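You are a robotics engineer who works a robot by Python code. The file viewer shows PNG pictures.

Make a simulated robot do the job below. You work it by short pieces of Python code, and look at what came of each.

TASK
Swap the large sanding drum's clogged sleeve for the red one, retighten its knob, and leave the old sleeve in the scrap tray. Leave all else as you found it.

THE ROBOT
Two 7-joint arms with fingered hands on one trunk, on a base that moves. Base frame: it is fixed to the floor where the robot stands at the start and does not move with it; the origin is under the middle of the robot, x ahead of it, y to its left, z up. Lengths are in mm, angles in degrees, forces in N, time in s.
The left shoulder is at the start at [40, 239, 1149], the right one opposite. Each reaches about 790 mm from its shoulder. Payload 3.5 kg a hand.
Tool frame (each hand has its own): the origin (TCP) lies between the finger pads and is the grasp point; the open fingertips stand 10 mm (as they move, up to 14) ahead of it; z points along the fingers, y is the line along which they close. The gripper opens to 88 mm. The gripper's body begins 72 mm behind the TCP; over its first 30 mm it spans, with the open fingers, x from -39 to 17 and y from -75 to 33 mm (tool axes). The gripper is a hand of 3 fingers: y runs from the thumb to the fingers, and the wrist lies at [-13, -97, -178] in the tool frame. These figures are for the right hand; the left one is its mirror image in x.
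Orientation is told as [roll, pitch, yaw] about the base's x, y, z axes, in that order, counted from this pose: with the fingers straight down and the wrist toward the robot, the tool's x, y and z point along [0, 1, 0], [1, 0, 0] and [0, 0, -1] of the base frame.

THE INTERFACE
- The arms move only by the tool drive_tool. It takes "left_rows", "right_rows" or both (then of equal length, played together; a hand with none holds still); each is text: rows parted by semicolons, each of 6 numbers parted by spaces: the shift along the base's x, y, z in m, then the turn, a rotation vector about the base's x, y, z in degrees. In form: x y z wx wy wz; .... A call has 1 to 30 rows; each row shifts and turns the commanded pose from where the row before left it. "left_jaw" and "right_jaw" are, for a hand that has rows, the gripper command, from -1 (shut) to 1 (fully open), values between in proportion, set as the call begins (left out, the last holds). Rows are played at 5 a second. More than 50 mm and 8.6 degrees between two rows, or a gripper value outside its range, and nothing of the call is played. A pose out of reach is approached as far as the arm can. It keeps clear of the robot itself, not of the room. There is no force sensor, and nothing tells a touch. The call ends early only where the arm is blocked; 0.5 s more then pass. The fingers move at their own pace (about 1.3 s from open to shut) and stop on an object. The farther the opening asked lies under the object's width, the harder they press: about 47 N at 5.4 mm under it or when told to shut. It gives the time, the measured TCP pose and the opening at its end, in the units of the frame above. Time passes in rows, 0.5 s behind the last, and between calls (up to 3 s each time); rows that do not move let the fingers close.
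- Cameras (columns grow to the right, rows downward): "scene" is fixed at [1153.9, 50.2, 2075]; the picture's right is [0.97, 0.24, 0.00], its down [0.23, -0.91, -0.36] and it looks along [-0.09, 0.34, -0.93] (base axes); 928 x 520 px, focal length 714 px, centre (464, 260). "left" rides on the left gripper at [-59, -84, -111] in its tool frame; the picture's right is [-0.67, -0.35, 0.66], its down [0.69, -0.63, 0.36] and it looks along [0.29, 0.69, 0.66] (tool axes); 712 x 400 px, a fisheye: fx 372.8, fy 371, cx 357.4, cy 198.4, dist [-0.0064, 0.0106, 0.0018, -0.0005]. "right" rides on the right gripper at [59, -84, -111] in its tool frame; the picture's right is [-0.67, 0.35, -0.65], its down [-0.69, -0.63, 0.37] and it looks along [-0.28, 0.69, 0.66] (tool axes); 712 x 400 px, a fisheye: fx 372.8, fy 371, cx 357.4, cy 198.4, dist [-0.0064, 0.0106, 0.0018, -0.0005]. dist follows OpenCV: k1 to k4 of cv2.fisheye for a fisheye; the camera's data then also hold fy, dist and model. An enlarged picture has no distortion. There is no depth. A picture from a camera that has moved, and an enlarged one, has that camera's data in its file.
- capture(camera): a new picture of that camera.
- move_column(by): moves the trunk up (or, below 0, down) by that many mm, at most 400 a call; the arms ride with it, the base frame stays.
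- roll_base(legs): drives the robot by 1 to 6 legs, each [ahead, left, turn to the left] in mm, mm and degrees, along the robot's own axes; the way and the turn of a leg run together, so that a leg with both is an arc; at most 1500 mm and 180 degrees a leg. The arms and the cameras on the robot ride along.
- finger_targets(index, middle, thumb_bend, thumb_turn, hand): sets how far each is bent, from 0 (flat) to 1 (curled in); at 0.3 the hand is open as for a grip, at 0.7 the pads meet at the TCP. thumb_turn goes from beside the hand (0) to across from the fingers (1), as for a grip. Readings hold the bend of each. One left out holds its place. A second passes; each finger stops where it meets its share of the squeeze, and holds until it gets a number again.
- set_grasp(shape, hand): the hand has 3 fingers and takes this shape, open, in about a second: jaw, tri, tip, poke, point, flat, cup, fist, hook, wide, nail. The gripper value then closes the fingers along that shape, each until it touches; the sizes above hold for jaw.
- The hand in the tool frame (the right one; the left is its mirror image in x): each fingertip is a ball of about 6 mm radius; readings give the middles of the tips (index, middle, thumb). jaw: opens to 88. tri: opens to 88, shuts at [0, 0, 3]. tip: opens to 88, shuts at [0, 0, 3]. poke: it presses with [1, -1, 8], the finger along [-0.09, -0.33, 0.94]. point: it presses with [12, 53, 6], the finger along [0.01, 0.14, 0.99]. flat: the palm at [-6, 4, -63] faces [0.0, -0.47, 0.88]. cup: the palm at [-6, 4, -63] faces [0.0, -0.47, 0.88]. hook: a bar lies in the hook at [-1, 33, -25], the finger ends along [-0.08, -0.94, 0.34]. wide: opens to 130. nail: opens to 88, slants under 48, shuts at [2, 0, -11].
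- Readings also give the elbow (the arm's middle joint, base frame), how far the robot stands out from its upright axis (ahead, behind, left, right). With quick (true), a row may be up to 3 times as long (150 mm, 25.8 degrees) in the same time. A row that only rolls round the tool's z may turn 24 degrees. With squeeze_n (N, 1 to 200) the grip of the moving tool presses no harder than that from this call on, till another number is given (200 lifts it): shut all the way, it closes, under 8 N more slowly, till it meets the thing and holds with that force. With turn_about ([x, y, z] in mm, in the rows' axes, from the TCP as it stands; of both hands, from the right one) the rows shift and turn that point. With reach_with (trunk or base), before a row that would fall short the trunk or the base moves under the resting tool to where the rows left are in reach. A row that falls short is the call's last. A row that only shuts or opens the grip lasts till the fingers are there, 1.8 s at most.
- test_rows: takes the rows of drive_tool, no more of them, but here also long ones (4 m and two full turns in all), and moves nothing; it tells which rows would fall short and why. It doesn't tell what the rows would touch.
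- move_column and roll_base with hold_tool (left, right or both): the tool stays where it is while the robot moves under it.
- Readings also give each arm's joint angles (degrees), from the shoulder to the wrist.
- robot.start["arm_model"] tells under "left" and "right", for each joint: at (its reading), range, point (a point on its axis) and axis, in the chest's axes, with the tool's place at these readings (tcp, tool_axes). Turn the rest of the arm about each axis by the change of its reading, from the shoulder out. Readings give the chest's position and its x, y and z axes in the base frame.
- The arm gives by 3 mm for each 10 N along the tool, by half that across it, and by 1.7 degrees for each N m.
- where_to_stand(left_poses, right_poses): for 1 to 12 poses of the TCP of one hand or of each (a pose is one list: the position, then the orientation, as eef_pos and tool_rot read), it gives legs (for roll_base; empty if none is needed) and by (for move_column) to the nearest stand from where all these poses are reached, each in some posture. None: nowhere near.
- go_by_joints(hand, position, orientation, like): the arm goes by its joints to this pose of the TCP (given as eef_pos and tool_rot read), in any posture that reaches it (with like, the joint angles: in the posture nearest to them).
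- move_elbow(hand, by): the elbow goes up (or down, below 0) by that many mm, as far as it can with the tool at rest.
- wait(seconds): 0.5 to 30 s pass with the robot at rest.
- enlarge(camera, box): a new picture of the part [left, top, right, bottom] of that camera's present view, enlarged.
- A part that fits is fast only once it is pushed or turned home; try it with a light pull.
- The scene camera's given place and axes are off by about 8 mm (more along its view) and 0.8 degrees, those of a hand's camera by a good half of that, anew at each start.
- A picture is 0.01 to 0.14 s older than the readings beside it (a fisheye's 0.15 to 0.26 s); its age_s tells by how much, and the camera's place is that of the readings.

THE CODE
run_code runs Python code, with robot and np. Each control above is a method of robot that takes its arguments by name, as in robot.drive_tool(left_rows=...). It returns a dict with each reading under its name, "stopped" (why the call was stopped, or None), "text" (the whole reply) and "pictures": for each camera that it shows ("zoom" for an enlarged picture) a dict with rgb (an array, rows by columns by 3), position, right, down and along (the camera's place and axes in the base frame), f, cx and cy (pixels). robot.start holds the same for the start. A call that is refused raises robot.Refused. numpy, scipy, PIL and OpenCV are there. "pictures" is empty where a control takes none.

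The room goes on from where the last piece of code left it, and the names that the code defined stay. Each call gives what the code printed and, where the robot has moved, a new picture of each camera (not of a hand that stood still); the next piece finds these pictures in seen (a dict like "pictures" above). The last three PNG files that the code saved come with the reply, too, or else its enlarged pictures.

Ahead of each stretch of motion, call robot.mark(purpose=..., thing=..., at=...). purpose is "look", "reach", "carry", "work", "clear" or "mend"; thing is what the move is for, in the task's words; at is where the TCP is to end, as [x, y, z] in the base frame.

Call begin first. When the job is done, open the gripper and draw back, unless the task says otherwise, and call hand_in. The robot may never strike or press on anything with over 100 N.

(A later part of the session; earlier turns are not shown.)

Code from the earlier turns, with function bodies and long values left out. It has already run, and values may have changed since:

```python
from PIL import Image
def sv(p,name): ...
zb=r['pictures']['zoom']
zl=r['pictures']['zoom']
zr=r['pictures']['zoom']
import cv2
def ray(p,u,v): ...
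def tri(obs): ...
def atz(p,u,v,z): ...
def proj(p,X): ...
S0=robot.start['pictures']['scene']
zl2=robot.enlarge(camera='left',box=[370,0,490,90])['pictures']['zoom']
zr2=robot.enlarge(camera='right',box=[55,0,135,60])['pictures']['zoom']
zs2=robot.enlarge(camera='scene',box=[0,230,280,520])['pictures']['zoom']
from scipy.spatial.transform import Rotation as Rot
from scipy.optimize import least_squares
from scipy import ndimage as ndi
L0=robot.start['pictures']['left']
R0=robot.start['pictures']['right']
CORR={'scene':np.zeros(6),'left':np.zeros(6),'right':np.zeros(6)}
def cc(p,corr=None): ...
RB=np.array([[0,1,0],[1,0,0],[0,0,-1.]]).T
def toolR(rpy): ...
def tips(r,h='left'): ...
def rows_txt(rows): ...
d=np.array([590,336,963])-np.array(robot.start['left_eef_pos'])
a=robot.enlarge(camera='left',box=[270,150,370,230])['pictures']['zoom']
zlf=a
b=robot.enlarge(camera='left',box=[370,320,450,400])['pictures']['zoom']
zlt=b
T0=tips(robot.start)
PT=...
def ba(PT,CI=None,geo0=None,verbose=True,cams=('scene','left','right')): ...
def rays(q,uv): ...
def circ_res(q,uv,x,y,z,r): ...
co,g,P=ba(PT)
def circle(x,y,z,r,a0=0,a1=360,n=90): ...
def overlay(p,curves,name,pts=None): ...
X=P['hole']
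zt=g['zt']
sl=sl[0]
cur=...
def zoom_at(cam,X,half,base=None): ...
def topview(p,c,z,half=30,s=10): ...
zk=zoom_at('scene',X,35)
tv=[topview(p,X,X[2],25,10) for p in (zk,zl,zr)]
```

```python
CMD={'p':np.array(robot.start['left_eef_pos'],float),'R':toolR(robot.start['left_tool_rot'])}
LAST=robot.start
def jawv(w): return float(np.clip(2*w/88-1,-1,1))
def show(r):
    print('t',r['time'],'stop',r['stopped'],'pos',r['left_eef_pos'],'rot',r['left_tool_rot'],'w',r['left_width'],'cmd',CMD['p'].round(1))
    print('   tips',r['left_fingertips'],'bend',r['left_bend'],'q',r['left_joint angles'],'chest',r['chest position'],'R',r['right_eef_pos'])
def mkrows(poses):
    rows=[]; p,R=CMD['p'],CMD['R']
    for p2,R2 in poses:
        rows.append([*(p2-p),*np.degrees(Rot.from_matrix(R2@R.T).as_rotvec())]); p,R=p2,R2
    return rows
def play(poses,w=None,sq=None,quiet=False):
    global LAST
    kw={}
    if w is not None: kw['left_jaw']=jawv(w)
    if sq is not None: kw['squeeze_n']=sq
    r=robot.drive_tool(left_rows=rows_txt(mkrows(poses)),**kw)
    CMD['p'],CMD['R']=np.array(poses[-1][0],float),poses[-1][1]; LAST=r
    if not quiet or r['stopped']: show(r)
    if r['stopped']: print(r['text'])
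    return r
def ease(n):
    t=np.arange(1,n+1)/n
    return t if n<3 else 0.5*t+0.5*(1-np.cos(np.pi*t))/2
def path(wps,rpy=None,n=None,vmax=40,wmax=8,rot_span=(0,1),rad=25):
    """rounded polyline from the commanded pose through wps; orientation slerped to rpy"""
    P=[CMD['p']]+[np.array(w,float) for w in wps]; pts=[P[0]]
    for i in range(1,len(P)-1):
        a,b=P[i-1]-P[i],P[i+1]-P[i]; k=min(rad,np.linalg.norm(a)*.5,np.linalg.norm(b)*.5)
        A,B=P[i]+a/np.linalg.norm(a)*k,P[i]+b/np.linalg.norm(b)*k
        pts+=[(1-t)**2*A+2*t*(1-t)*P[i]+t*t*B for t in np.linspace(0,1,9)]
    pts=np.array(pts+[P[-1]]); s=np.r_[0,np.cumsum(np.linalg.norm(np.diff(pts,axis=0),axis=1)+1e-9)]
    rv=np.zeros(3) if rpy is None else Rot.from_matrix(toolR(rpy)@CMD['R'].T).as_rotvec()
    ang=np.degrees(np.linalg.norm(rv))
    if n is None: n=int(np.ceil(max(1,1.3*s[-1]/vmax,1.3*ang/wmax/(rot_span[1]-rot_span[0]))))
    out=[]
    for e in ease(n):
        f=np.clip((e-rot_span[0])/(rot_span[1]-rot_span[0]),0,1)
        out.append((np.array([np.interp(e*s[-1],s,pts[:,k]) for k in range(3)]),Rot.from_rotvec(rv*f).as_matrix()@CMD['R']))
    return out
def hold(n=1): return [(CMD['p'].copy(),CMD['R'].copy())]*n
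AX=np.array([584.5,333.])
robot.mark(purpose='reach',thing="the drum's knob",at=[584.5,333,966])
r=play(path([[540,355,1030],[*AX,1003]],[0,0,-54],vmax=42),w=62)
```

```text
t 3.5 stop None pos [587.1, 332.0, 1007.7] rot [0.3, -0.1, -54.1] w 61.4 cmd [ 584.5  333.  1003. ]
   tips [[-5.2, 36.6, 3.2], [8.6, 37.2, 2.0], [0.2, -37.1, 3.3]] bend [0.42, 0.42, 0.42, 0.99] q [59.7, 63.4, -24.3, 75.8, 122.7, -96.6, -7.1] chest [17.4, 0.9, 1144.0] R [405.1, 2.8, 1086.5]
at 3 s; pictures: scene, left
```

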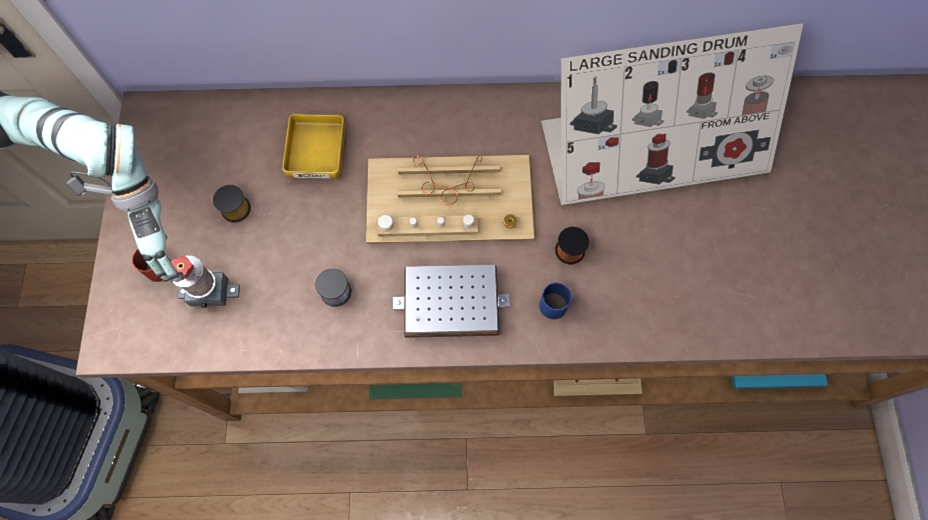

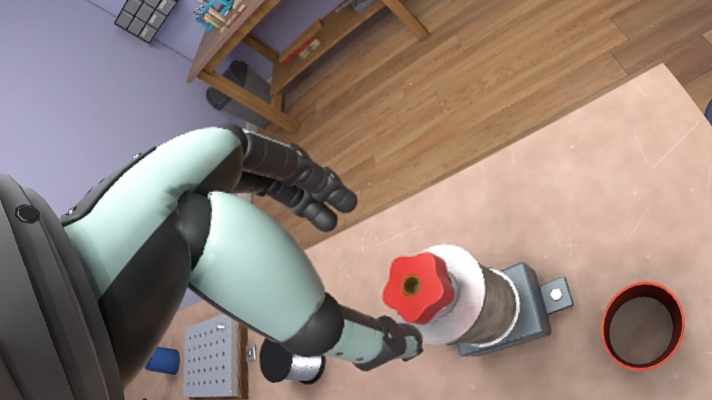

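```python
c=robot.capture(camera='left'); print(c.keys(), c['text'])
L1=c['pictures']['left']; L1['cam']='left'
print(L1['position'], r['pictures'].keys(), seen['left']['position'])
def tool_from_cam(p):
    # tool pose implied by a left-camera picture
    M0=np.stack([L0['right'],L0['down'],L0['along']],1); M=np.stack([p['right'],p['down'],p['along']],1)
    R0_=toolR(robot.start['left_tool_rot']); t=R0_.T@(L0['position']-np.array(robot.start['left_eef_pos']))
    R=Rot.from_matrix(M@M0.T@R0_).as_matrix()
    return (p['position']-R@t).round(1), Rot.from_matrix(R@RB.T).as_euler('xyz',degrees=True).round(2)
print(tool_from_cam(L1))
z1=zoom_at('left',[*AX,925],75); sv(z1,'a.png')
z1b=robot.enlarge(camera='left',box=[510,180,712,382])['pictures']['zoom']; z1b['cam']='left'; sv(z1b,'b.png')
s1=zoom_at('scene',[*AX,985],75); sv(s1,'c.png')
print(proj(cc(z1),X),proj(cc(z1b),[P['x'],P['sc1'],P['bolt'],sl]),proj(cc(s1),tips(r)))
```

```text
dict_keys(['stopped', 'text', 'taken', 'pictures']) taken
[ 489.4  366.8 1117.5] dict_keys([]) [ 489.4  366.8 1117.5]
(array([ 585.8,  333.4, 1006.4]), array([  0.14,  -0.18, -54.07]))
[[199.80129186 290.44108356]] [[136.33327791 208.64847881]
 [287.14108592 209.6921605 ]
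 [113.87974681 300.37767594]
 [378.45103262 401.00119216]] [[463.91172996 357.32719666]
 [510.00709126 340.59010149]
 [422.79980552 129.55321706]]
at 3 s; pictures: a.png, b.png, c.png
```

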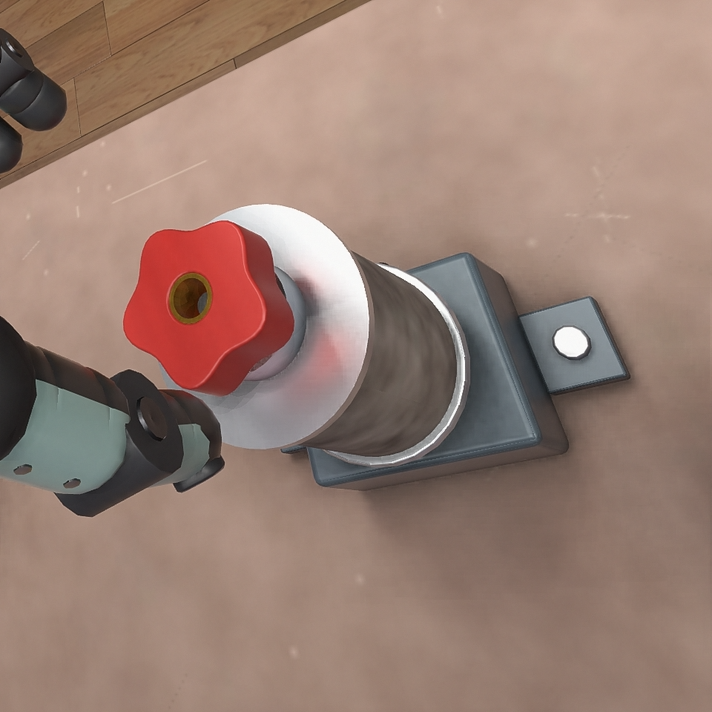

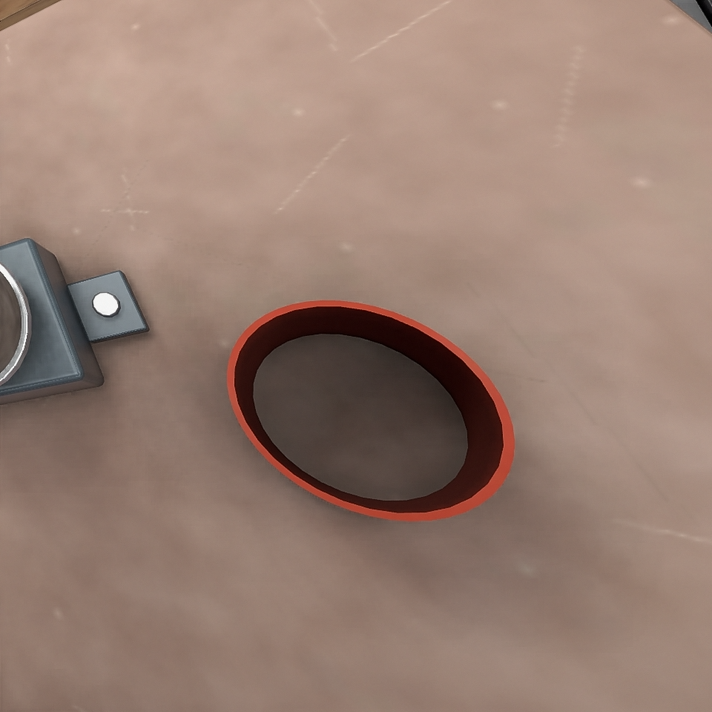

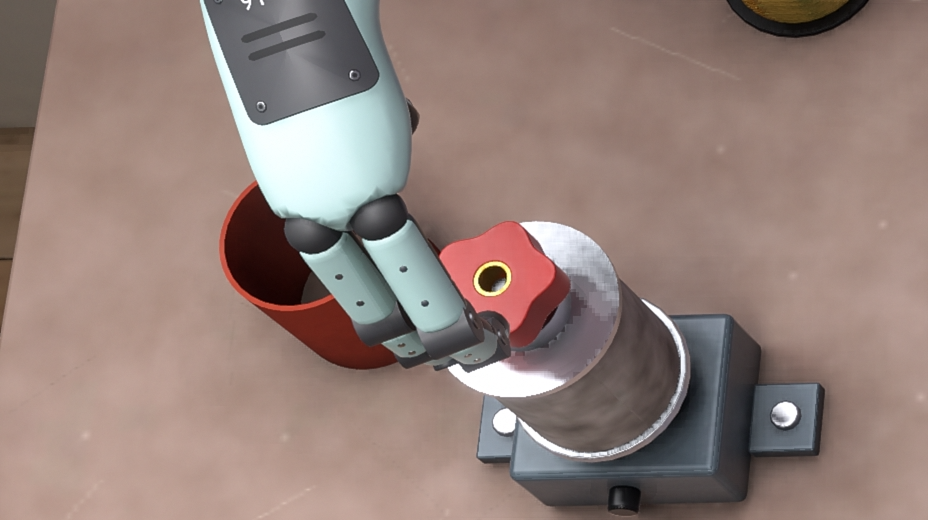

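```python
def cc(p,corr=None):
    co=(corr or CORR); c=co[p['cam']].copy()
    if p.get('view') in co: c=c+co[p['view']]
    if '_M' not in p:
        M=np.stack([p['right'],p['down'],p['along']],1).astype(float); U,_,Vt=np.linalg.svd(M); p['_M']=U@Vt
    M=p['_M']; q=dict(p)
    q['position']=np.array(p['position'],float)+M@c[:3]
    q['right'],q['down'],q['along']=(M@Rot.from_rotvec(np.radians(c[3:])).as_matrix()).T
    return q
for p in (zl,zl2,L0): p['view']='v0'
for p in (z1,z1b,L1): p['view']='v1'
CORR['v0']=np.zeros(6); CORR['v1']=np.zeros(6)
def find_dot(p,c,z,search=3.5):
    q=cc(p); uv=proj(q,[c[0],c[1],z])[0]; H,W=p['rgb'].shape[:2]
    if not(15<uv[0]<W-15 and 15<uv[1]<H-15): return None
    im=topview(p,c,z,10,5).astype(float)
    if im[...,2].min()<45: return None
    gr=im[...,1]+im[...,2]; d=ndi.gaussian_filter(gr,4)-ndi.gaussian_filter(gr,10)
    yy,xx=np.mgrid[:100,:100]; m=np.hypot(xx-50,yy-50)<search*5
    i=np.unravel_index(np.argmax(np.where(m,d,-99)),d.shape)
    if d[i]<2.5 or np.hypot(i[0]-50,i[1]-50)>search*5-2: return None
    w=np.clip(d-d[i]*.5,0,None)*(np.hypot(xx-i[1],yy-i[0])<10)
    x,y=(xx*w).sum()/w.sum(),(yy*w).sum()/w.sum()
    return proj(q,[c[0]+(x-50)/5,c[1]-(y-50)/5,z])[0]
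def edges(p,cx,cy,z,r,a0,a1,search=1.5,n=30,minc=12,sign=0,ch=None):
    """edge points near a horizontal circle; search in mm across the line of sight"""
    q=cc(p); C=circle(cx,cy,z,r,a0,a1,n); uv=proj(q,C); uv2=proj(q,circle(cx,cy,z,r,a0+.2,a1+.2,n)); out=proj(q,circle(cx,cy,z,r+.3,a0,a1,n))
    t=uv2-uv; t/=np.linalg.norm(t,axis=1,keepdims=True); nn=np.stack([t[:,1],-t[:,0]],1); nn*=np.sign(((out-uv)*nn).sum(1))[:,None]
    im=p['rgb'].astype(np.float32); H,W=im.shape[:2]; res=[]
    for k in range(n):
        L=max(2.5,search*q['f']/np.linalg.norm(C[k]-q['position'])); s=np.arange(-L-2,L+2.01,.25)
        pp=uv[k]+s[:,None]*nn[k]
        if pp.min()<2 or pp[:,0].max()>W-3 or pp[:,1].max()>H-3: continue
        pr=np.mean([[ndi.map_coordinates(im[...,c],(pp+o*t[k]).T[::-1],order=1) for c in range(3)] for o in(-1.5,0,1.5)],0)
        g=ndi.gaussian_filter1d(pr,3,axis=1,order=1)*4
        G=np.linalg.norm(g,axis=0) if ch is None else np.array(ch,float)@g
        G[:8]=0;G[-8:]=0; i=np.argmax(G)
        if G[i]<minc*.3 or i<=8 or i>=len(G)-9: continue
        res.append(pp[i])
    return np.array(res)
zl3=robot.enlarge(camera='left',box=[370,235,470,335])['pictures']['zoom']; zl3['cam']='left'; zl3['view']='v1'
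PT.pop('dot1'); PT.pop('corner'); PT.pop('sc1')
PT['x'][0].extend([(z1b,129,211)]); PT['hole'][0].append((z1,190.5,298)); PT['hole'][0].append((zk,466,264)); zk['cam']='scene'
PT['bolt'][0].append((z1,571.5,342)); PT['hFL'][0].append((z1,469,255)); PT['hBL'][0].append((z1,537,441))
co,g,P=ba(PT,verbose=False); CORR.update(co); zt=g['zt']
views=[zb,zl,zr,zr2,z1,z1b,zl2]
k=0
for p,u,v in [(z1b,298,112),(z1b,500,105),(z1b,640,182),(z1b,346,246),(z1b,77,231),(z1b,224,343),(z1b,58,613),(z1b,135,27),(z1b,670,20),(z1,360,579),(z1,294,652),(z1,440,12),(z1,108,187),(zb,763,178),(zb,619,112),(zb,796,331),(zb,871,431)]:
    c=atz(cc(p),u,v,zt); obs=[]
    for w in views:
        e=find_dot(w,c,zt)
        if e is not None: obs.append((w,*e))
    if len(set(o[0].get('view',o[0]['cam']) for o in obs))>=2: PT[f'd{k}']=(obs,'table'); k+=1
import inspect
def ba(PT,CI=None,geo0=None,verbose=True,cams=None):
    cams=cams or list(CORR)
    names=[n for n in PT if not isinstance(PT[n][1],np.ndarray)]
    geo0=dict(geo0 or {'zt':828.}); gk=list(geo0)
    x0=[CORR[c] for c in cams]+[np.array([geo0[k] for k in gk],float)]+[tri([(cc(p),u,v) for p,u,v in PT[n][0]])[0] for n in names]
    x0=np.concatenate(x0); nc=6*len(cams)
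    def un(x):
        co=dict(CORR); co.update({c:x[6*i:6*i+6] for i,c in enumerate(cams)})
        return co,dict(zip(gk,x[nc:nc+len(gk)])),dict(zip(names,x[nc+len(gk):].reshape(-1,3)))
    def f(x,rep=False):
        co,g,P=un(x); res=[]; cache={}
        def C(p):
            if id(p) not in cache: cache[id(p)]=cc(p,co)
            return cache[id(p)]
        for c in cams: res+=list(co[c]/(np.array([4,4,8,.5,.5,.5]) if c=='scene' else np.array([2.5,2.5,3,.3,.3,.3]) if c in('left','right') else np.array([.5,.5,.5,.1,.1,.1])))
        for n,(obs,k) in PT.items():
            X=k if isinstance(k,np.ndarray) else P[n]; e=[]
            for p,u,v in obs:
                q=C(p); d=ray(q,u,v)[1]; w=X-q['position']; w=w-d*(w@d); s=.8 if n[0]=='h' and n!='hole' else .4
                r=np.array([w@q['right'],w@q['down'],w@q['along']]); res+=list(r/s); e.append(round(float(np.linalg.norm(r)),1))
            if isinstance(k,str): res.append((X[2]-g['zt'])/.1)
            if rep: print(n,X.round(1),e)
        for p,uv,fn,w in (CI or []):
            q=C(p); r=circ_res(q,uv,*fn(g)); res+=list(r/w*np.sqrt(6/len(r)))
            if rep: print(p['cam'],fn.__name__,len(r),'rms',round(float(np.sqrt((r**2).mean())),2),'mean',round(float(r.mean()),2))
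        return np.array(res)
    s=least_squares(f,x0,loss='soft_l1',f_scale=1.5,max_nfev=25)
    if verbose: f(s.x,True)
    return un(s.x)
co,g,P=ba(PT); CORR.update(co); zt=g['zt']; print({k:v.round(2) for k,v in co.items()},g)
X=P['hole']
cur=[circle(*X,5.3,n=20),circle(*X,18.4),circle(X[0],X[1],X[2]-26,28),circle(X[0],X[1],X[2]-90,28)]
overlay(z1,cur,'a.png'); sv(zl3,'b.png')
```

```text
x [535.7 281.2 821.5] [0.2, 0.2, 0.2, 0.5, 0.2]
hole [590.9 332.8 963.8] [0.1, 0.5, 0.1, 0.4, 0.1]
hFL [566.8 298.6 853.1] [0.2, 0.4, 0.5, 0.7]
hBL [552.8 350.  853.2] [0.3, 0.2, 0.4]
hFR [629.4 315.9 852.6] [0.7, 0.6]
hBR [615.  366.4 853.4] [0.0, 0.0]
bolt [546.6 320.9 831.1] [0.3, 0.2, 0.2]
idx [ 352.7  464.4 1015.4] [0.4]
mid [ 354.8  479.2 1014.7] [0.3]
d0 [475.7 248.2 821.5] [0.1, 0.1]
d1 [428.  255.9 821.5] [0.0, 0.1, 0.1]
d2 [408.8 284.9 821.5] [0.1, 0.1]
d3 [473.1 300.  821.5] [0.2, 0.2, 0.1, 0.0]
d4 [556.1 288.2 821.5] [0.1, 0.1, 0.4, 0.3, 0.2, 0.3]
d5 [576.9 431.  821.5] [0.1, 0.1, 0.6, 0.2]
d6 [522.1 194.6 821.5] [0.3, 0.3]
d7 [617.7 393.6 821.5] [0.8, 0.4, 1.1, 1.2, 0.5, 0.4]
d8 [640.  418.3 821.5] [0.2, 0.1, 0.1, 0.1]
d9 [737.3 247.4 821.5] [0.2, 0.2]
d10 [640.  418.3 821.5] [0.2, 0.1, 0.1, 0.1]
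d11 [576.9 431.  821.5] [0.1, 0.1, 0.6, 0.2]
d12 [673.3 363.3 821.5] [0.3, 0.2, 0.2]
d13 [712.2 333.8 821.4] [1.0, 0.8, 0.6]
{'scene': array([-1.88, -2.65, -1.85, -0.3 , -0.17,  0.35]), 'left': array([ 2.29, -0.01, -0.09, -0.18,  0.25,  0.11]), 'right': array([ 2.59, -0.42,  5.87, -0.22, -0.12, -0.  ]), 'v0': array([ 0.06,  0.12,  0.18,  0.04,  0.02, -0.02]), 'v1': array([-0.04, -0.12, -0.17, -0.06,  0.  ,  0.03])} {'zt': np.float64(821.4870530166876)}
at 3 s; pictures: a.png, b.png
```

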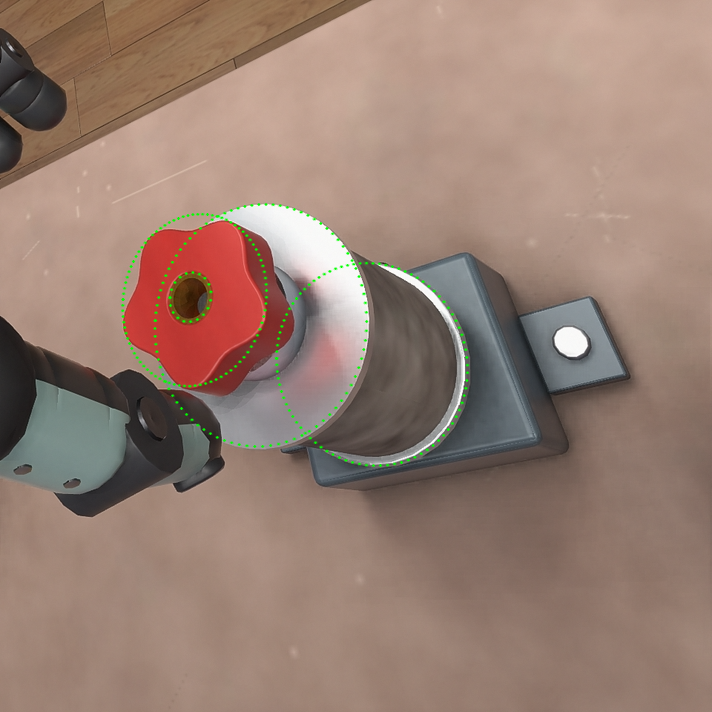

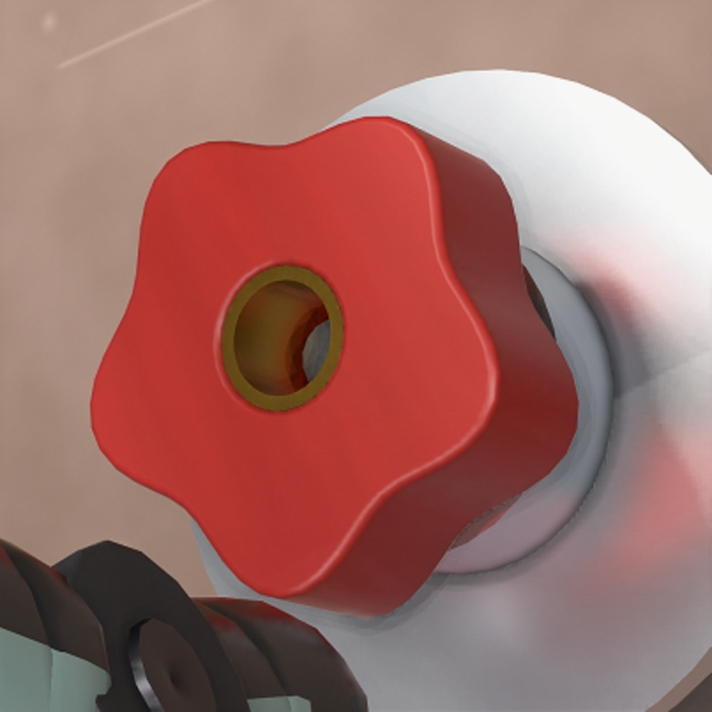

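```python
zl3['view']='v1'
PT.pop('d10');PT.pop('d11');PT.pop('d7');PT.pop('d13')
PT['hole'][0].append((zl3,283,338))
sl=tri([(cc(zb),248,188),(cc(zl),341,424),(cc(zr),125,250)]); print(sl); sl=sl[0]
G=dict(zt=zt,ax=X[0],ay=X[1],zk=X[2],rb=5.3,zw=X[2]-26,rw=28.,zwb=X[2]-28.5,zf=X[2]-91,rf=27.5,sx=sl[0],sy=sl[1],zs=sl[2],ro=25.4,ri=23.7)
def brass(g): return g['ax'],g['ay'],g['zk'],g['rb']
def wtop(g): return g['ax'],g['ay'],g['zw'],g['rw']
def wbot(g): return g['ax'],g['ay'],g['zwb'],g['rw']
def fbot(g): return g['ax'],g['ay'],g['zf'],g['rf']
def s_in(g): return g['sx'],g['sy'],g['zs'],g['ri']
def s_out(g): return g['sx'],g['sy'],g['zs'],g['ro']
def s_inb(g): return g['sx'],g['sy'],g['zt'],g['ri']
def s_outb(g): return g['sx'],g['sy'],g['zt'],g['ro']
def az(p,x,y): q=cc(p); return np.degrees(np.arctan2(q['position'][1]-y,q['position'][0]-x))
CI=[]
def add(p,fn,a0,a1,rel=True,w=.25,**kw):
    c=fn(G); a=az(p,c[0],c[1]) if rel else 0
    e=edges(p,*c,a+a0,a+a1,**kw)
    if len(e)>4: CI.append((p,e,fn,w))
for p in (zb,zl,zr,z1b):
    add(p,s_in,0,350,search=1.2,ch=[1,0,0],n=40)
    add(p,s_out,100,260,search=1.2,ch=[-.3,.7,.7])
add(z1b,s_inb,0,350,search=1.5,ch=[-.5,-.7,-.7]); add(zb,s_inb,130,230,search=1.5,ch=[-.5,-.7,-.7])
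for p in (zb,zl,zr): add(p,s_outb,-80,80,search=1.5,ch=[.5,.7,.7])
add(zl3,brass,0,350,search=.6,ch=[1,-1,0])
add(z1,wtop,-20,20,search=.8); add(z1,wtop,80,110,search=1); add(z1,wtop,-110,-80,search=1)
for p in (zl,zr,zb): add(p,wtop,90,125,search=1.2); add(p,wtop,-125,-90,search=1.2)
for p in (zl2,zr2): add(p,wbot,-45,45,search=1.2); add(p,fbot,-60,60,search=1.5,ch=[-.6,-.6,-.6])
add(z1,fbot,-50,50,search=1.5,ch=[-.6,-.6,-.6])
co,G,P=ba(PT,CI,G); CORR.update(co); print({k:v.round(2) for k,v in co.items()},{k:round(v,1) for k,v in G.items()})
ims=[]
for p in (z1,zl,zr,z1b):
    e=np.vstack([c[1] for c in CI if c[0] is p]); ims.append(overlay(p,[],'a.png',e))
Image.fromarray(np.vstack([np.hstack(ims[:2]),np.hstack(ims[2:])])).save('a.png')
```

```text
(array([482.2, 353.3, 879.1]), [0.6, 0.9, 0.7])
x [534.8 281.4 821.7] [0.4, 0.2, 0.1, 0.7, 0.4]
hole [589.9 333.2 964. ] [0.2, 0.5, 0.4, 0.2, 0.3, 0.2]
hFL [565.9 299.  853.4] [0.3, 0.3, 0.7, 0.8]
hBL [551.8 350.3 853.6] [0.3, 0.0, 0.3]
hFR [628.7 316.1 853.5] [0.5, 0.5]
hBR [613.8 366.8 853.5] [0.0, 0.0]
bolt [545.6 321.1 831.5] [0.3, 0.3, 0.4]
idx [ 352.7  464.4 1015.4] [0.4]
mid [ 354.8  479.2 1014.7] [0.3]
d0 [474.7 248.2 821.7] [0.0, 0.0]
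d1 [426.9 255.9 821.7] [0.2, 0.2, 0.1]
d2 [407.6 284.9 821.7] [0.2, 0.2]
d3 [472.1 300.1 821.7] [0.2, 0.0, 0.2, 0.1]
d4 [555.2 288.5 821.7] [0.1, 0.1, 0.1, 0.1, 0.0, 0.1]
d5 [575.7 431.4 821.7] [0.1, 0.1, 0.2, 0.0]
d6 [521.3 194.7 821.7] [0.1, 0.1]
d8 [638.5 418.8 821.7] [0.2, 0.1, 0.1, 0.1]
d9 [735.7 248.4 821.7] [0.1, 0.1]
d12 [671.8 363.9 821.7] [0.1, 0.1, 0.1]
scene s_in 40 rms 0.08 mean -0.02
scene s_out 30 rms 0.08 mean 0.07
left s_in 28 rms 0.34 mean -0.12
left s_out 28 rms 0.7 mean -0.64
right s_in 23 rms 0.11 mean -0.05
right s_out 8 rms 0.43 mean -0.0
left s_in 26 rms 0.11 mean 0.05
left s_out 24 rms 0.15 mean 0.12
left s_inb 21 rms 0.13 mean 0.06
scene s_inb 28 rms 0.06 mean 0.03
scene s_outb 20 rms 0.43 mean 0.05
left s_outb 30 rms 0.09 mean -0.01
right s_outb 26 rms 0.16 mean 0.06
left brass 30 rms 0.07 mean -0.0
left wtop 30 rms 0.03 mean -0.02
left wtop 30 rms 0.03 mean -0.0
left wtop 21 rms 0.26 mean -0.06
left wtop 27 rms 0.11 mean 0.06
left wtop 30 rms 0.06 mean 0.04
right wtop 30 rms 0.09 mean -0.08
right wtop 30 rms 0.05 mean -0.03
scene wtop 30 rms 0.07 mean 0.03
scene wtop 30 rms 0.08 mean 0.05
left wbot 30 rms 0.02 mean -0.0
left fbot 22 rms 0.71 mean 0.14
right fbot 24 rms 0.08 mean 0.05
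left fbot 30 rms 0.05 mean -0.03
{'scene': array([-0.34, -3.06,  0.63, -0.25, -0.31,  0.24]), 'left': array([ 2.07, -0.66, -0.85, -0.38,  0.34,  0.07]), 'right': array([ 1.42,  2.03,  3.37, -0.03,  0.13,  0.12]), 'v0': array([-0.26, -0.18, -0.01, -0.  ,  0.01,  0.02]), 'v1': array([ 0.29,  0.06, -0.  , -0.02,  0.01, -0.01])} {'zt': np.float64(821.7), 'ax': np.float64(589.7), 'ay': np.float64(333.3), 'zk': np.float64(964.2), 'rb': np.float64(5.5), 'zw': np.float64(937.9), 'rw': np.float64(28.2), 'zwb': np.float64(934.9), 'zf': np.float64(874.5), 'rf': np.float64(27.5), 'sx': np.float64(481.4), 'sy': np.float64(353.4), 'zs': np.float64(879.9), 'ro': np.float64(25.6), 'ri': np.float64(24.0)}
at 3 s; pictures: a.png
```

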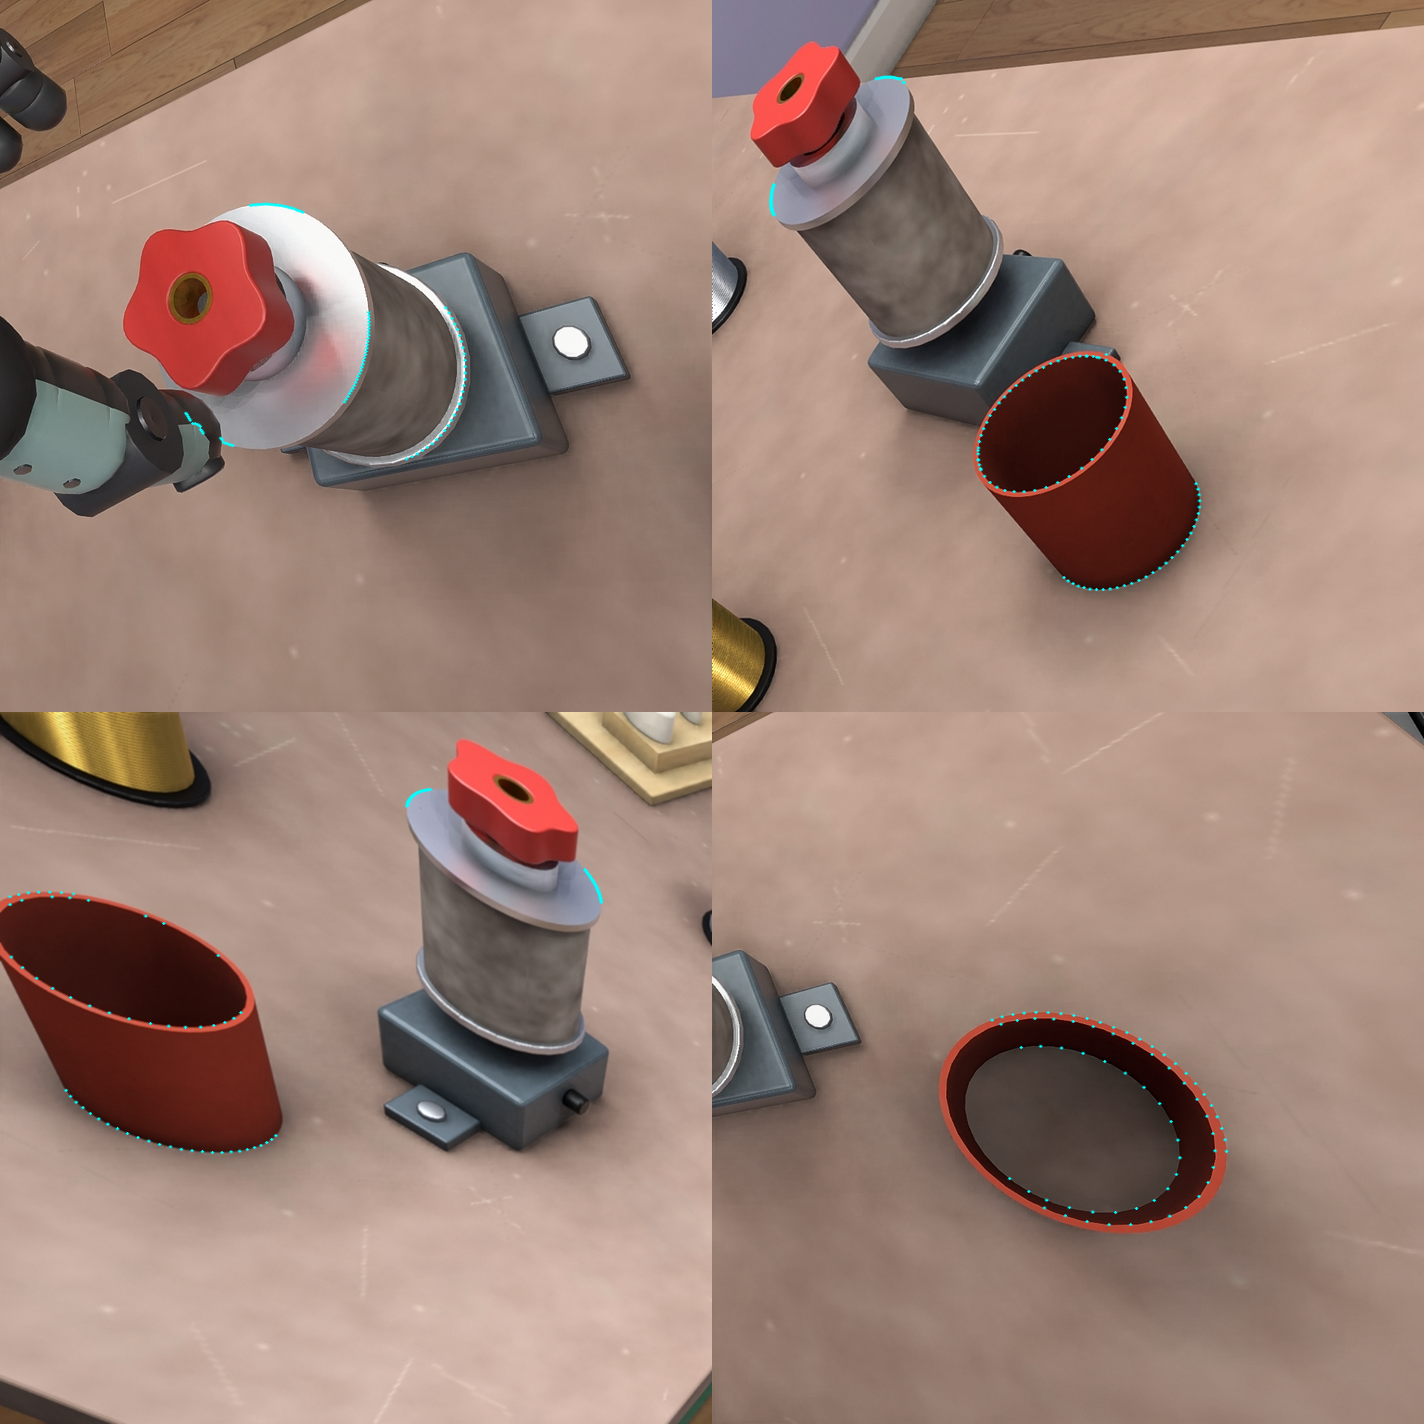

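```python
AX=np.array([G['ax'],G['ay']]); zt=G['zt']
KO=np.array([0.85,-0.65,0])   # knob centre in the tool frame
def tcp_for(c,z,yaw,off=KO):
    return np.array([c[0],c[1],z])-toolR([0,0,yaw])@off
def actual():
    p=robot.capture(camera='left')['pictures']['left']; p['cam']='left'; return tool_from_cam(p)
act=actual()[0]; OFF=CMD['p']-act; print('OFF',OFF)
tgt=tcp_for(AX,961.5,-54)
robot.mark(purpose='reach',thing="the drum's knob",at=[float(v) for v in tgt.round(1)])
r=play(path([tgt+OFF+[0,0,20],tgt+OFF],[0,0,-54],n=4),w=56)
print(tgt)
```

```text
OFF [-1.3 -0.4 -3.4]
t 4.6 stop None pos [587.5, 331.7, 961.3] rot [0.3, -0.1, -54.1] w 54.8 cmd [588.1 331.8 958.1]
   tips [[-5.2, 34.1, 3.1], [8.8, 32.3, 2.3], [-0.5, -34.0, 3.0]] bend [0.45, 0.45, 0.46, 0.99] q [54.8, 60.9, -23.8, 75.7, 118.3, -91.8, -11.5] chest [17.4, 1.0, 1144.0] R [405.1, 2.9, 1086.6]
[589.44247773 332.22694865 961.5       ]
at 5 s; pictures: scene, left
```

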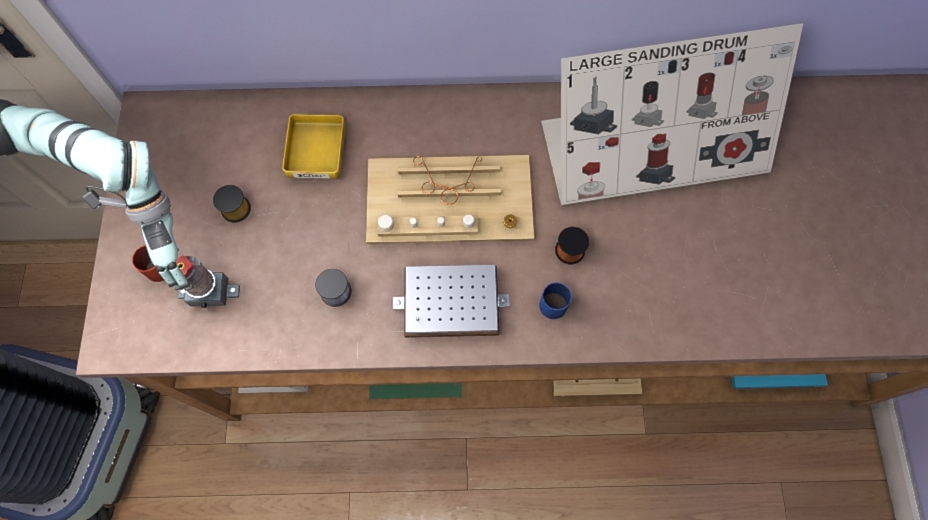

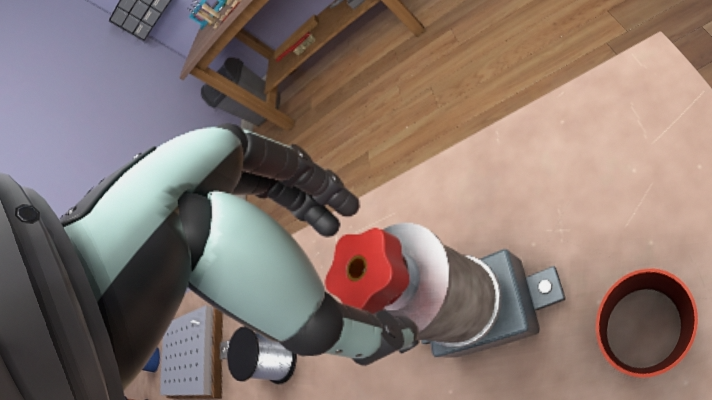

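```python
print(actual())
def rzoom(box=[55,0,135,40]):
    z=robot.enlarge(camera='right',box=box)['pictures']['zoom']; z['cam']='right'; return z
def ballcurves(p,C,rad=6):
    q=cc(p); out=[]
    for c in C:
        d=c-q['position']; d/=np.linalg.norm(d); e1=np.cross(d,[0,0,1]); e1/=np.linalg.norm(e1); e2=np.cross(d,e1)
        a=np.linspace(0,2*np.pi,24)[:,None]; out.append(c+rad*(np.cos(a)*e1+np.sin(a)*e2))
    return out
def tipsnow(r=None):
    r=r or LAST; p,o=actual(); return p+np.array(r['left_fingertips'])@toolR(o).T
TT=tipsnow()
a=rzoom([45,0,145,30]); print(a['position'],R0['position']); overlay(a,ballcurves(a,TT)+[circle(*AX,G['zk'],5.5,n=16)],'a.png')
b=zoom_at('left',[*AX,960],50); overlay(b,ballcurves(b,TT)+[circle(*AX,G['zk'],5.5,n=16)],'b.png')
c=zoom_at('scene',[*AX,960],45); overlay(c,ballcurves(c,TT)+[circle(*AX,G['zk'],5.5,n=16)],'c.png');
```

```text
(array([586.1, 332.6, 961.3]), array([ 4.000e-02, -2.000e-01, -5.417e+01]))
[ 319.6   62.2 1199.7] [ 319.4   62.3 1199.6]
at 5 s; pictures: a.png, b.png, c.png
```

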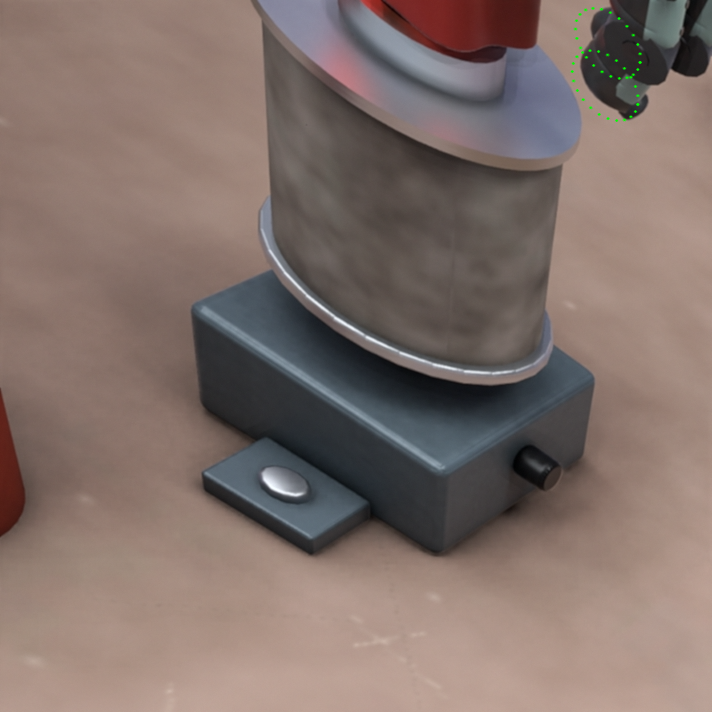

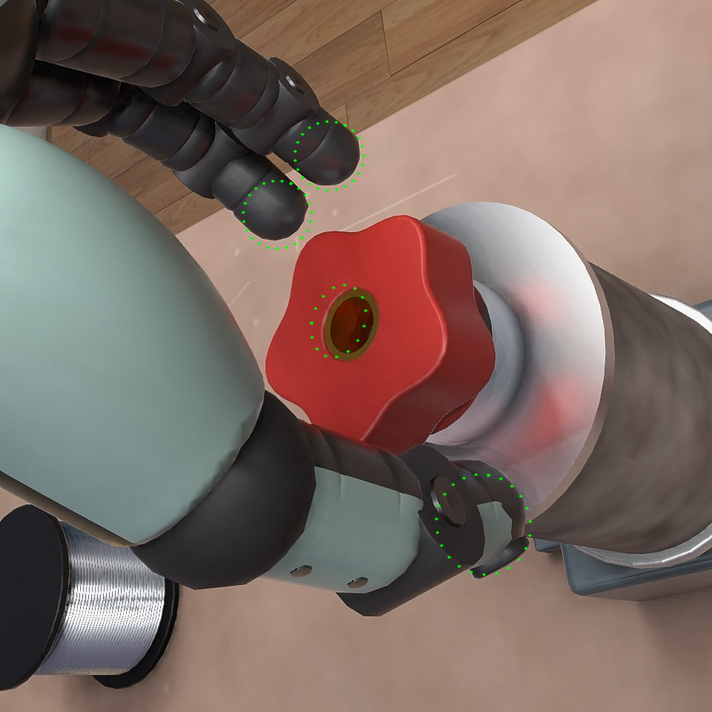

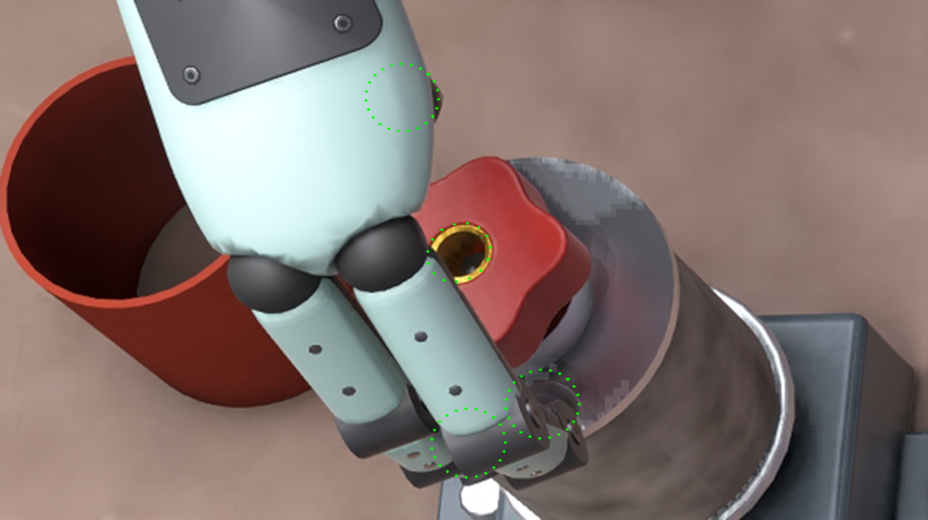

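```python
b['view']='v2'; CORR['v2']=np.zeros(6); z2=b
z2b=robot.enlarge(camera='left',box=[500,150,712,362])['pictures']['zoom']; z2b['cam']='left'; z2b['view']='v2'
z2c=robot.enlarge(camera='left',box=[400,170,600,370])['pictures']['zoom']; z2c['cam']='left'; z2c['view']='v2'
print(z2b['age_s'],z2b['position'],z2['position'])
def add_dots(vs):
    n=0
    for k in PT:
        if k[0]=='d':
            for w in vs:
                e=find_dot(w,P[k],zt)
                if e is not None: PT[k][0].append((w,*e)); n+=1
    return n
print(add_dots([z2b,z2c]))
PT['hole'][0].append((z2,351.5,325))
add(z2b,s_in,0,350,search=2,ch=[1,0,0],n=40); add(z2b,s_inb,0,350,search=2,ch=[-.5,-.7,-.7])
co,G2,P2=ba(PT,CI,G); print({k:v.round(2) for k,v in co.items()},{k:round(float(v),1) for k,v in G2.items()})
overlay(z2b,[circle(*s_in(G)),circle(*s_inb(G))]+[P[k][None] for k in P],'a.png');
```

```text
0.192 [ 489.9  366.3 1072.5] [ 489.9  366.3 1072.5]
6
x [534.8 281.4 820.7] [0.4, 0.2, 0.1, 0.7, 0.4]
hole [590.  333.2 963. ] [0.2, 0.6, 0.5, 0.1, 0.3, 0.1, 0.6]
hFL [565.9 299.  852.4] [0.3, 0.3, 0.7, 0.8]
hBL [551.9 350.3 852.6] [0.3, 0.0, 0.3]
hFR [628.8 316.1 852.5] [0.5, 0.5]
hBR [613.9 366.8 852.5] [0.0, 0.0]
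bolt [545.6 321.1 830.5] [0.3, 0.3, 0.4]
idx [ 352.7  464.4 1015.4] [0.4]
mid [ 354.8  479.2 1014.7] [0.3]
d0 [474.6 248.3 820.7] [0.1, 0.1, 0.1]
d1 [426.8 256.  820.6] [0.2, 0.2, 0.1, 0.1]
d2 [407.6 285.  820.6] [0.1, 0.2]
d3 [472.  300.2 820.6] [0.2, 0.1, 0.1, 0.1, 0.1]
d4 [555.1 288.5 820.7] [0.1, 0.1, 0.1, 0.1, 0.1, 0.2, 0.2, 0.3]
d5 [575.9 431.5 820.7] [0.1, 0.0, 0.2, 0.0]
d6 [521.2 194.6 820.7] [0.0, 0.2, 0.1]
d8 [638.7 418.8 820.7] [0.2, 0.0, 0.2, 0.0]
d9 [735.7 248.3 820.7] [0.1, 0.1]
d12 [671.9 363.9 820.7] [0.1, 0.0, 0.1]
scene s_in 40 rms 0.09 mean -0.05
scene s_out 30 rms 0.08 mean 0.07
left s_in 28 rms 0.36 mean -0.15
left s_out 28 rms 0.7 mean -0.64
right s_in 23 rms 0.1 mean -0.07
right s_out 8 rms 0.44 mean -0.01
left s_in 26 rms 0.09 mean 0.04
left s_out 24 rms 0.15 mean 0.14
left s_inb 21 rms 0.11 mean 0.06
scene s_inb 28 rms 0.06 mean 0.03
scene s_outb 20 rms 0.43 mean 0.02
left s_outb 30 rms 0.09 mean -0.0
right s_outb 26 rms 0.13 mean 0.05
left brass 30 rms 0.06 mean -0.0
left wtop 30 rms 0.04 mean -0.03
left wtop 30 rms 0.03 mean -0.0
left wtop 21 rms 0.26 mean -0.06
left wtop 27 rms 0.11 mean 0.06
left wtop 30 rms 0.06 mean 0.05
right wtop 30 rms 0.09 mean -0.09
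right wtop 30 rms 0.06 mean -0.04
scene wtop 30 rms 0.07 mean 0.04
scene wtop 30 rms 0.08 mean 0.06
left wbot 30 rms 0.02 mean -0.0
left fbot 22 rms 0.71 mean 0.14
right fbot 24 rms 0.08 mean 0.05
left fbot 30 rms 0.05 mean -0.03
left s_in 40 rms 0.05 mean 0.02
left s_inb 30 rms 0.11 mean 0.05
{'scene': array([-0.37, -2.51,  0.45, -0.25, -0.29,  0.27]), 'left': array([ 1.97, -0.71, -0.65, -0.4 ,  0.35,  0.09]), 'right': array([ 0.94,  2.42,  3.66, -0.07,  0.14,  0.15]), 'v0': array([-0.06,  0.01,  0.06, -0.01,  0.04,  0.05]), 'v1': array([ 0.81,  0.34,  0.39, -0.  ,  0.03, -0.  ]), 'v2': array([-0.78, -0.37, -0.51, -0.02, -0.05, -0.04])} {'zt': 820.7, 'ax': 589.8, 'ay': 333.2, 'zk': 963.3, 'rb': 5.5, 'zw': 936.9, 'rw': 28.3, 'zwb': 934.0, 'zf': 873.6, 'rf': 27.6, 'sx': 481.5, 'sy': 353.5, 'zs': 878.9, 'ro': 25.6, 'ri': 24.1}
at 5 s; pictures: a.png
```

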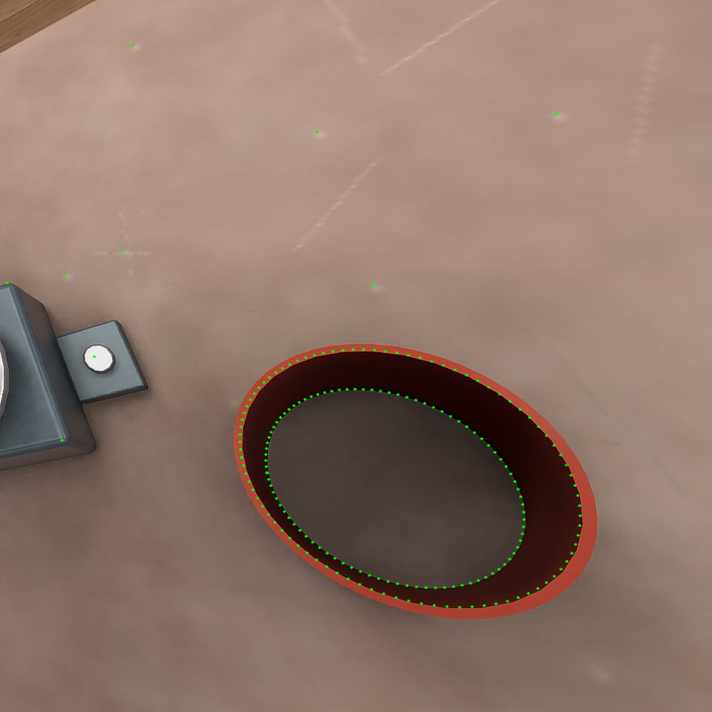

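```python
r=robot.wait(seconds=0.6); LAST=r; show(r); print(actual())
def lz(box,view):
    z=robot.enlarge(camera='left',box=box)['pictures']['zoom']; z['cam']='left'; z['view']=view
    CORR.setdefault(view,np.zeros(6)); return z
z3=lz([265,170,465,370],'v3'); z3b=lz([500,150,712,362],'v3'); z3c=lz([400,170,600,370],'v3')
TT=tipsnow()
overlay(z3,ballcurves(z3,TT)+[circle(*AX,G['zk'],5.5,n=16),circle(*wtop(G))],'a.png')
overlay(z3b,[circle(*s_in(G)),circle(*s_inb(G))]+[P[k][None] for k in P],'b.png');
```

```text
t 5.2 stop None pos [587.5, 331.7, 961.4] rot [0.3, -0.1, -54.1] w 54.8 cmd [588.1 331.8 958.1]
   tips [[-5.2, 34.1, 3.1], [8.8, 32.3, 2.3], [0.6, -34.5, 2.0]] bend [0.45, 0.45, 0.46, 0.99] q [54.8, 60.9, -23.8, 75.7, 118.3, -91.8, -11.5] chest [17.4, 0.9, 1144.0] R [405.1, 2.9, 1086.5]
(array([586.1, 332.6, 961.4]), array([ 4.000e-02, -1.700e-01, -5.416e+01]))
at 5 s; pictures: scene, a.png, b.png
```

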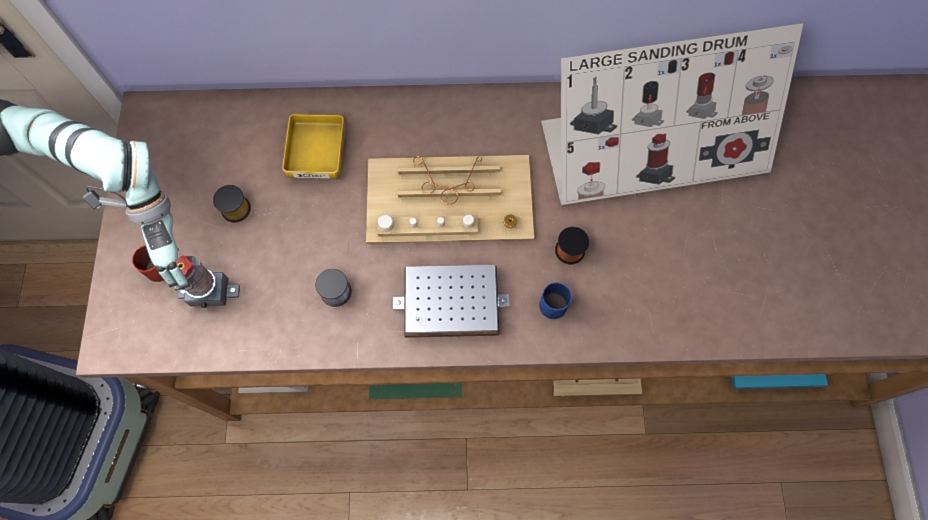

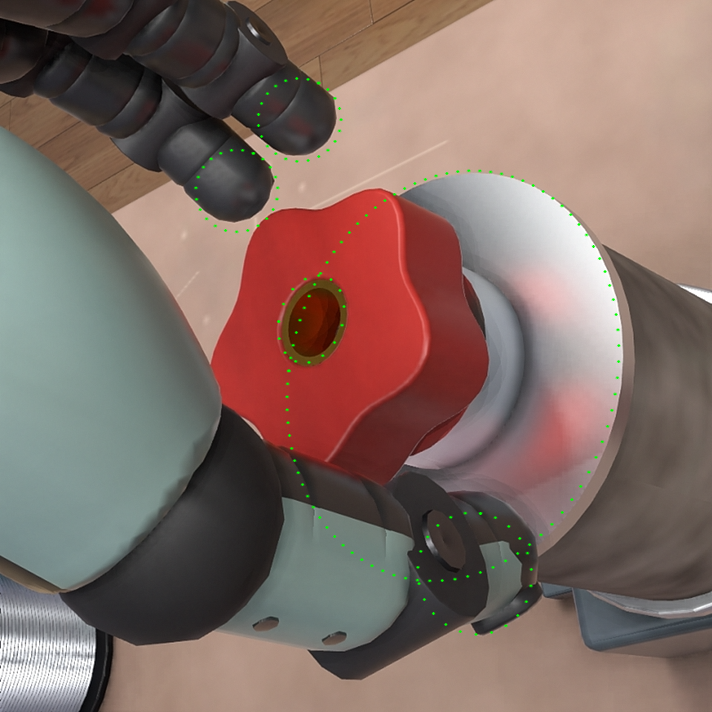

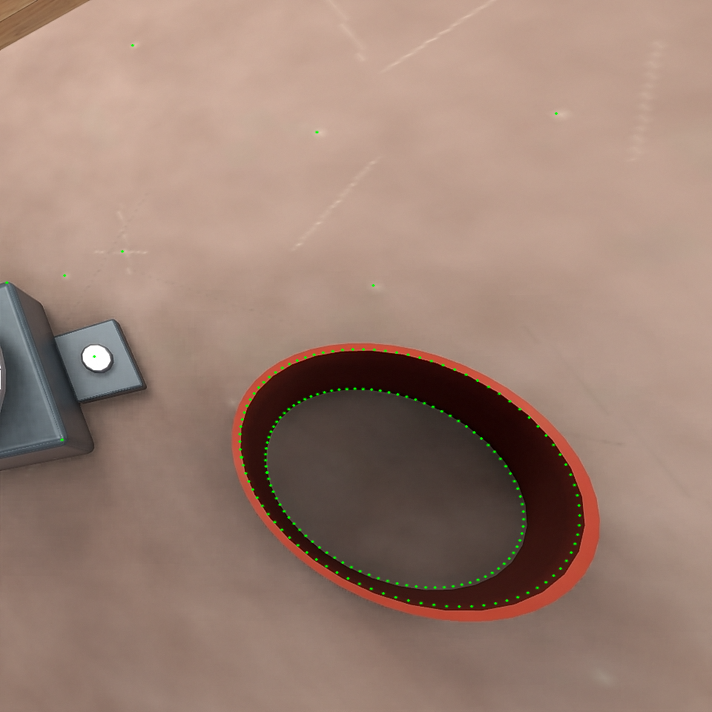

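```python
CAMT=np.array([-58.8,-83.8,-111.2])
M0=np.stack([L0['right'],L0['down'],L0['along']],1); CAMR=toolR(robot.start['left_tool_rot']).T@M0
def tool_from_cam(p):
    M=np.stack([p['right'],p['down'],p['along']],1); R=Rot.from_matrix(M@CAMR.T).as_matrix()
    return (p['position']-R@CAMT).round(1), Rot.from_matrix(R@RB.T).as_euler('xyz',degrees=True).round(2)
print(actual())
def yaw_now(): return Rot.from_matrix(CMD['R']@RB.T).as_euler('xyz',degrees=True)[2]
def turn(dyaw,dz=0,step=18,n=None,shift=np.zeros(3)):
    c=CMD['p']+CMD['R']@KO; n=n or int(np.ceil(abs(dyaw)*1.3/step)); out=[]
    for e in ease(n):
        R=Rot.from_euler('z',dyaw*e,degrees=True).as_matrix()@CMD['R']
        out.append((c+np.array([0,0,dz*e])+np.array(shift)*e-R@KO,R))
    return out
robot.mark(purpose='reach',thing="the drum's knob",at=[589.4,332.2,961.4])
r=play(path([CMD['p']+[2.0,0.1,0]],n=1),w=36)
r=play(hold(1),w=0)
robot.mark(purpose='work',thing="unscrew the knob",at=[589.7,333.3,961.5])
r=play(turn(36,0.1,n=5)+hold(1))
```

```text
(array([586.9, 332.6, 961.7]), array([ 4.000e-02, -1.700e-01, -5.416e+01]))
t 5.8 stop None pos [589.8, 332.2, 961.2] rot [0.3, -0.1, -54.1] w 43.2 cmd [590.1 331.9 958.1]
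   tips [[-5.7, 26.4, 3.1], [9.2, 26.7, 2.5], [-0.1, -27.9, 2.9]] bend [0.51, 0.51, 0.49, 1.0] q [55.2, 60.5, -23.9, 74.9, 118.2, -91.9, -11.9] chest [17.5, 0.9, 1144.0] R [405.2, 2.9, 1086.5]
t 6.7 stop None pos [589.6, 332.2, 961.2] rot [0.3, -0.1, -54.1] w 32.0 cmd [590.1 331.9 958.1]
   tips [[-4.4, 19.1, 3.0], [8.4, 19.1, 3.3], [-0.8, -23.5, 1.9]] bend [0.59, 0.59, 0.53, 1.0] q [55.2, 60.5, -23.9, 74.9, 118.1, -91.8, -11.9] chest [17.5, 0.8, 1144.0] R [405.1, 2.8, 1086.5]
Traceback (most recent call last):
  File "code16", line 19, in <module>
    r=play(turn(36,0.1,n=5)+hold(1))
  File "code8", line 18, in play
    r=robot.drive_tool(left_rows=rows_txt(mkrows(poses)),**kw)
Refused: row 6 steps farther than a row can; nothing moved
at 7 s; pictures: scene, left
```

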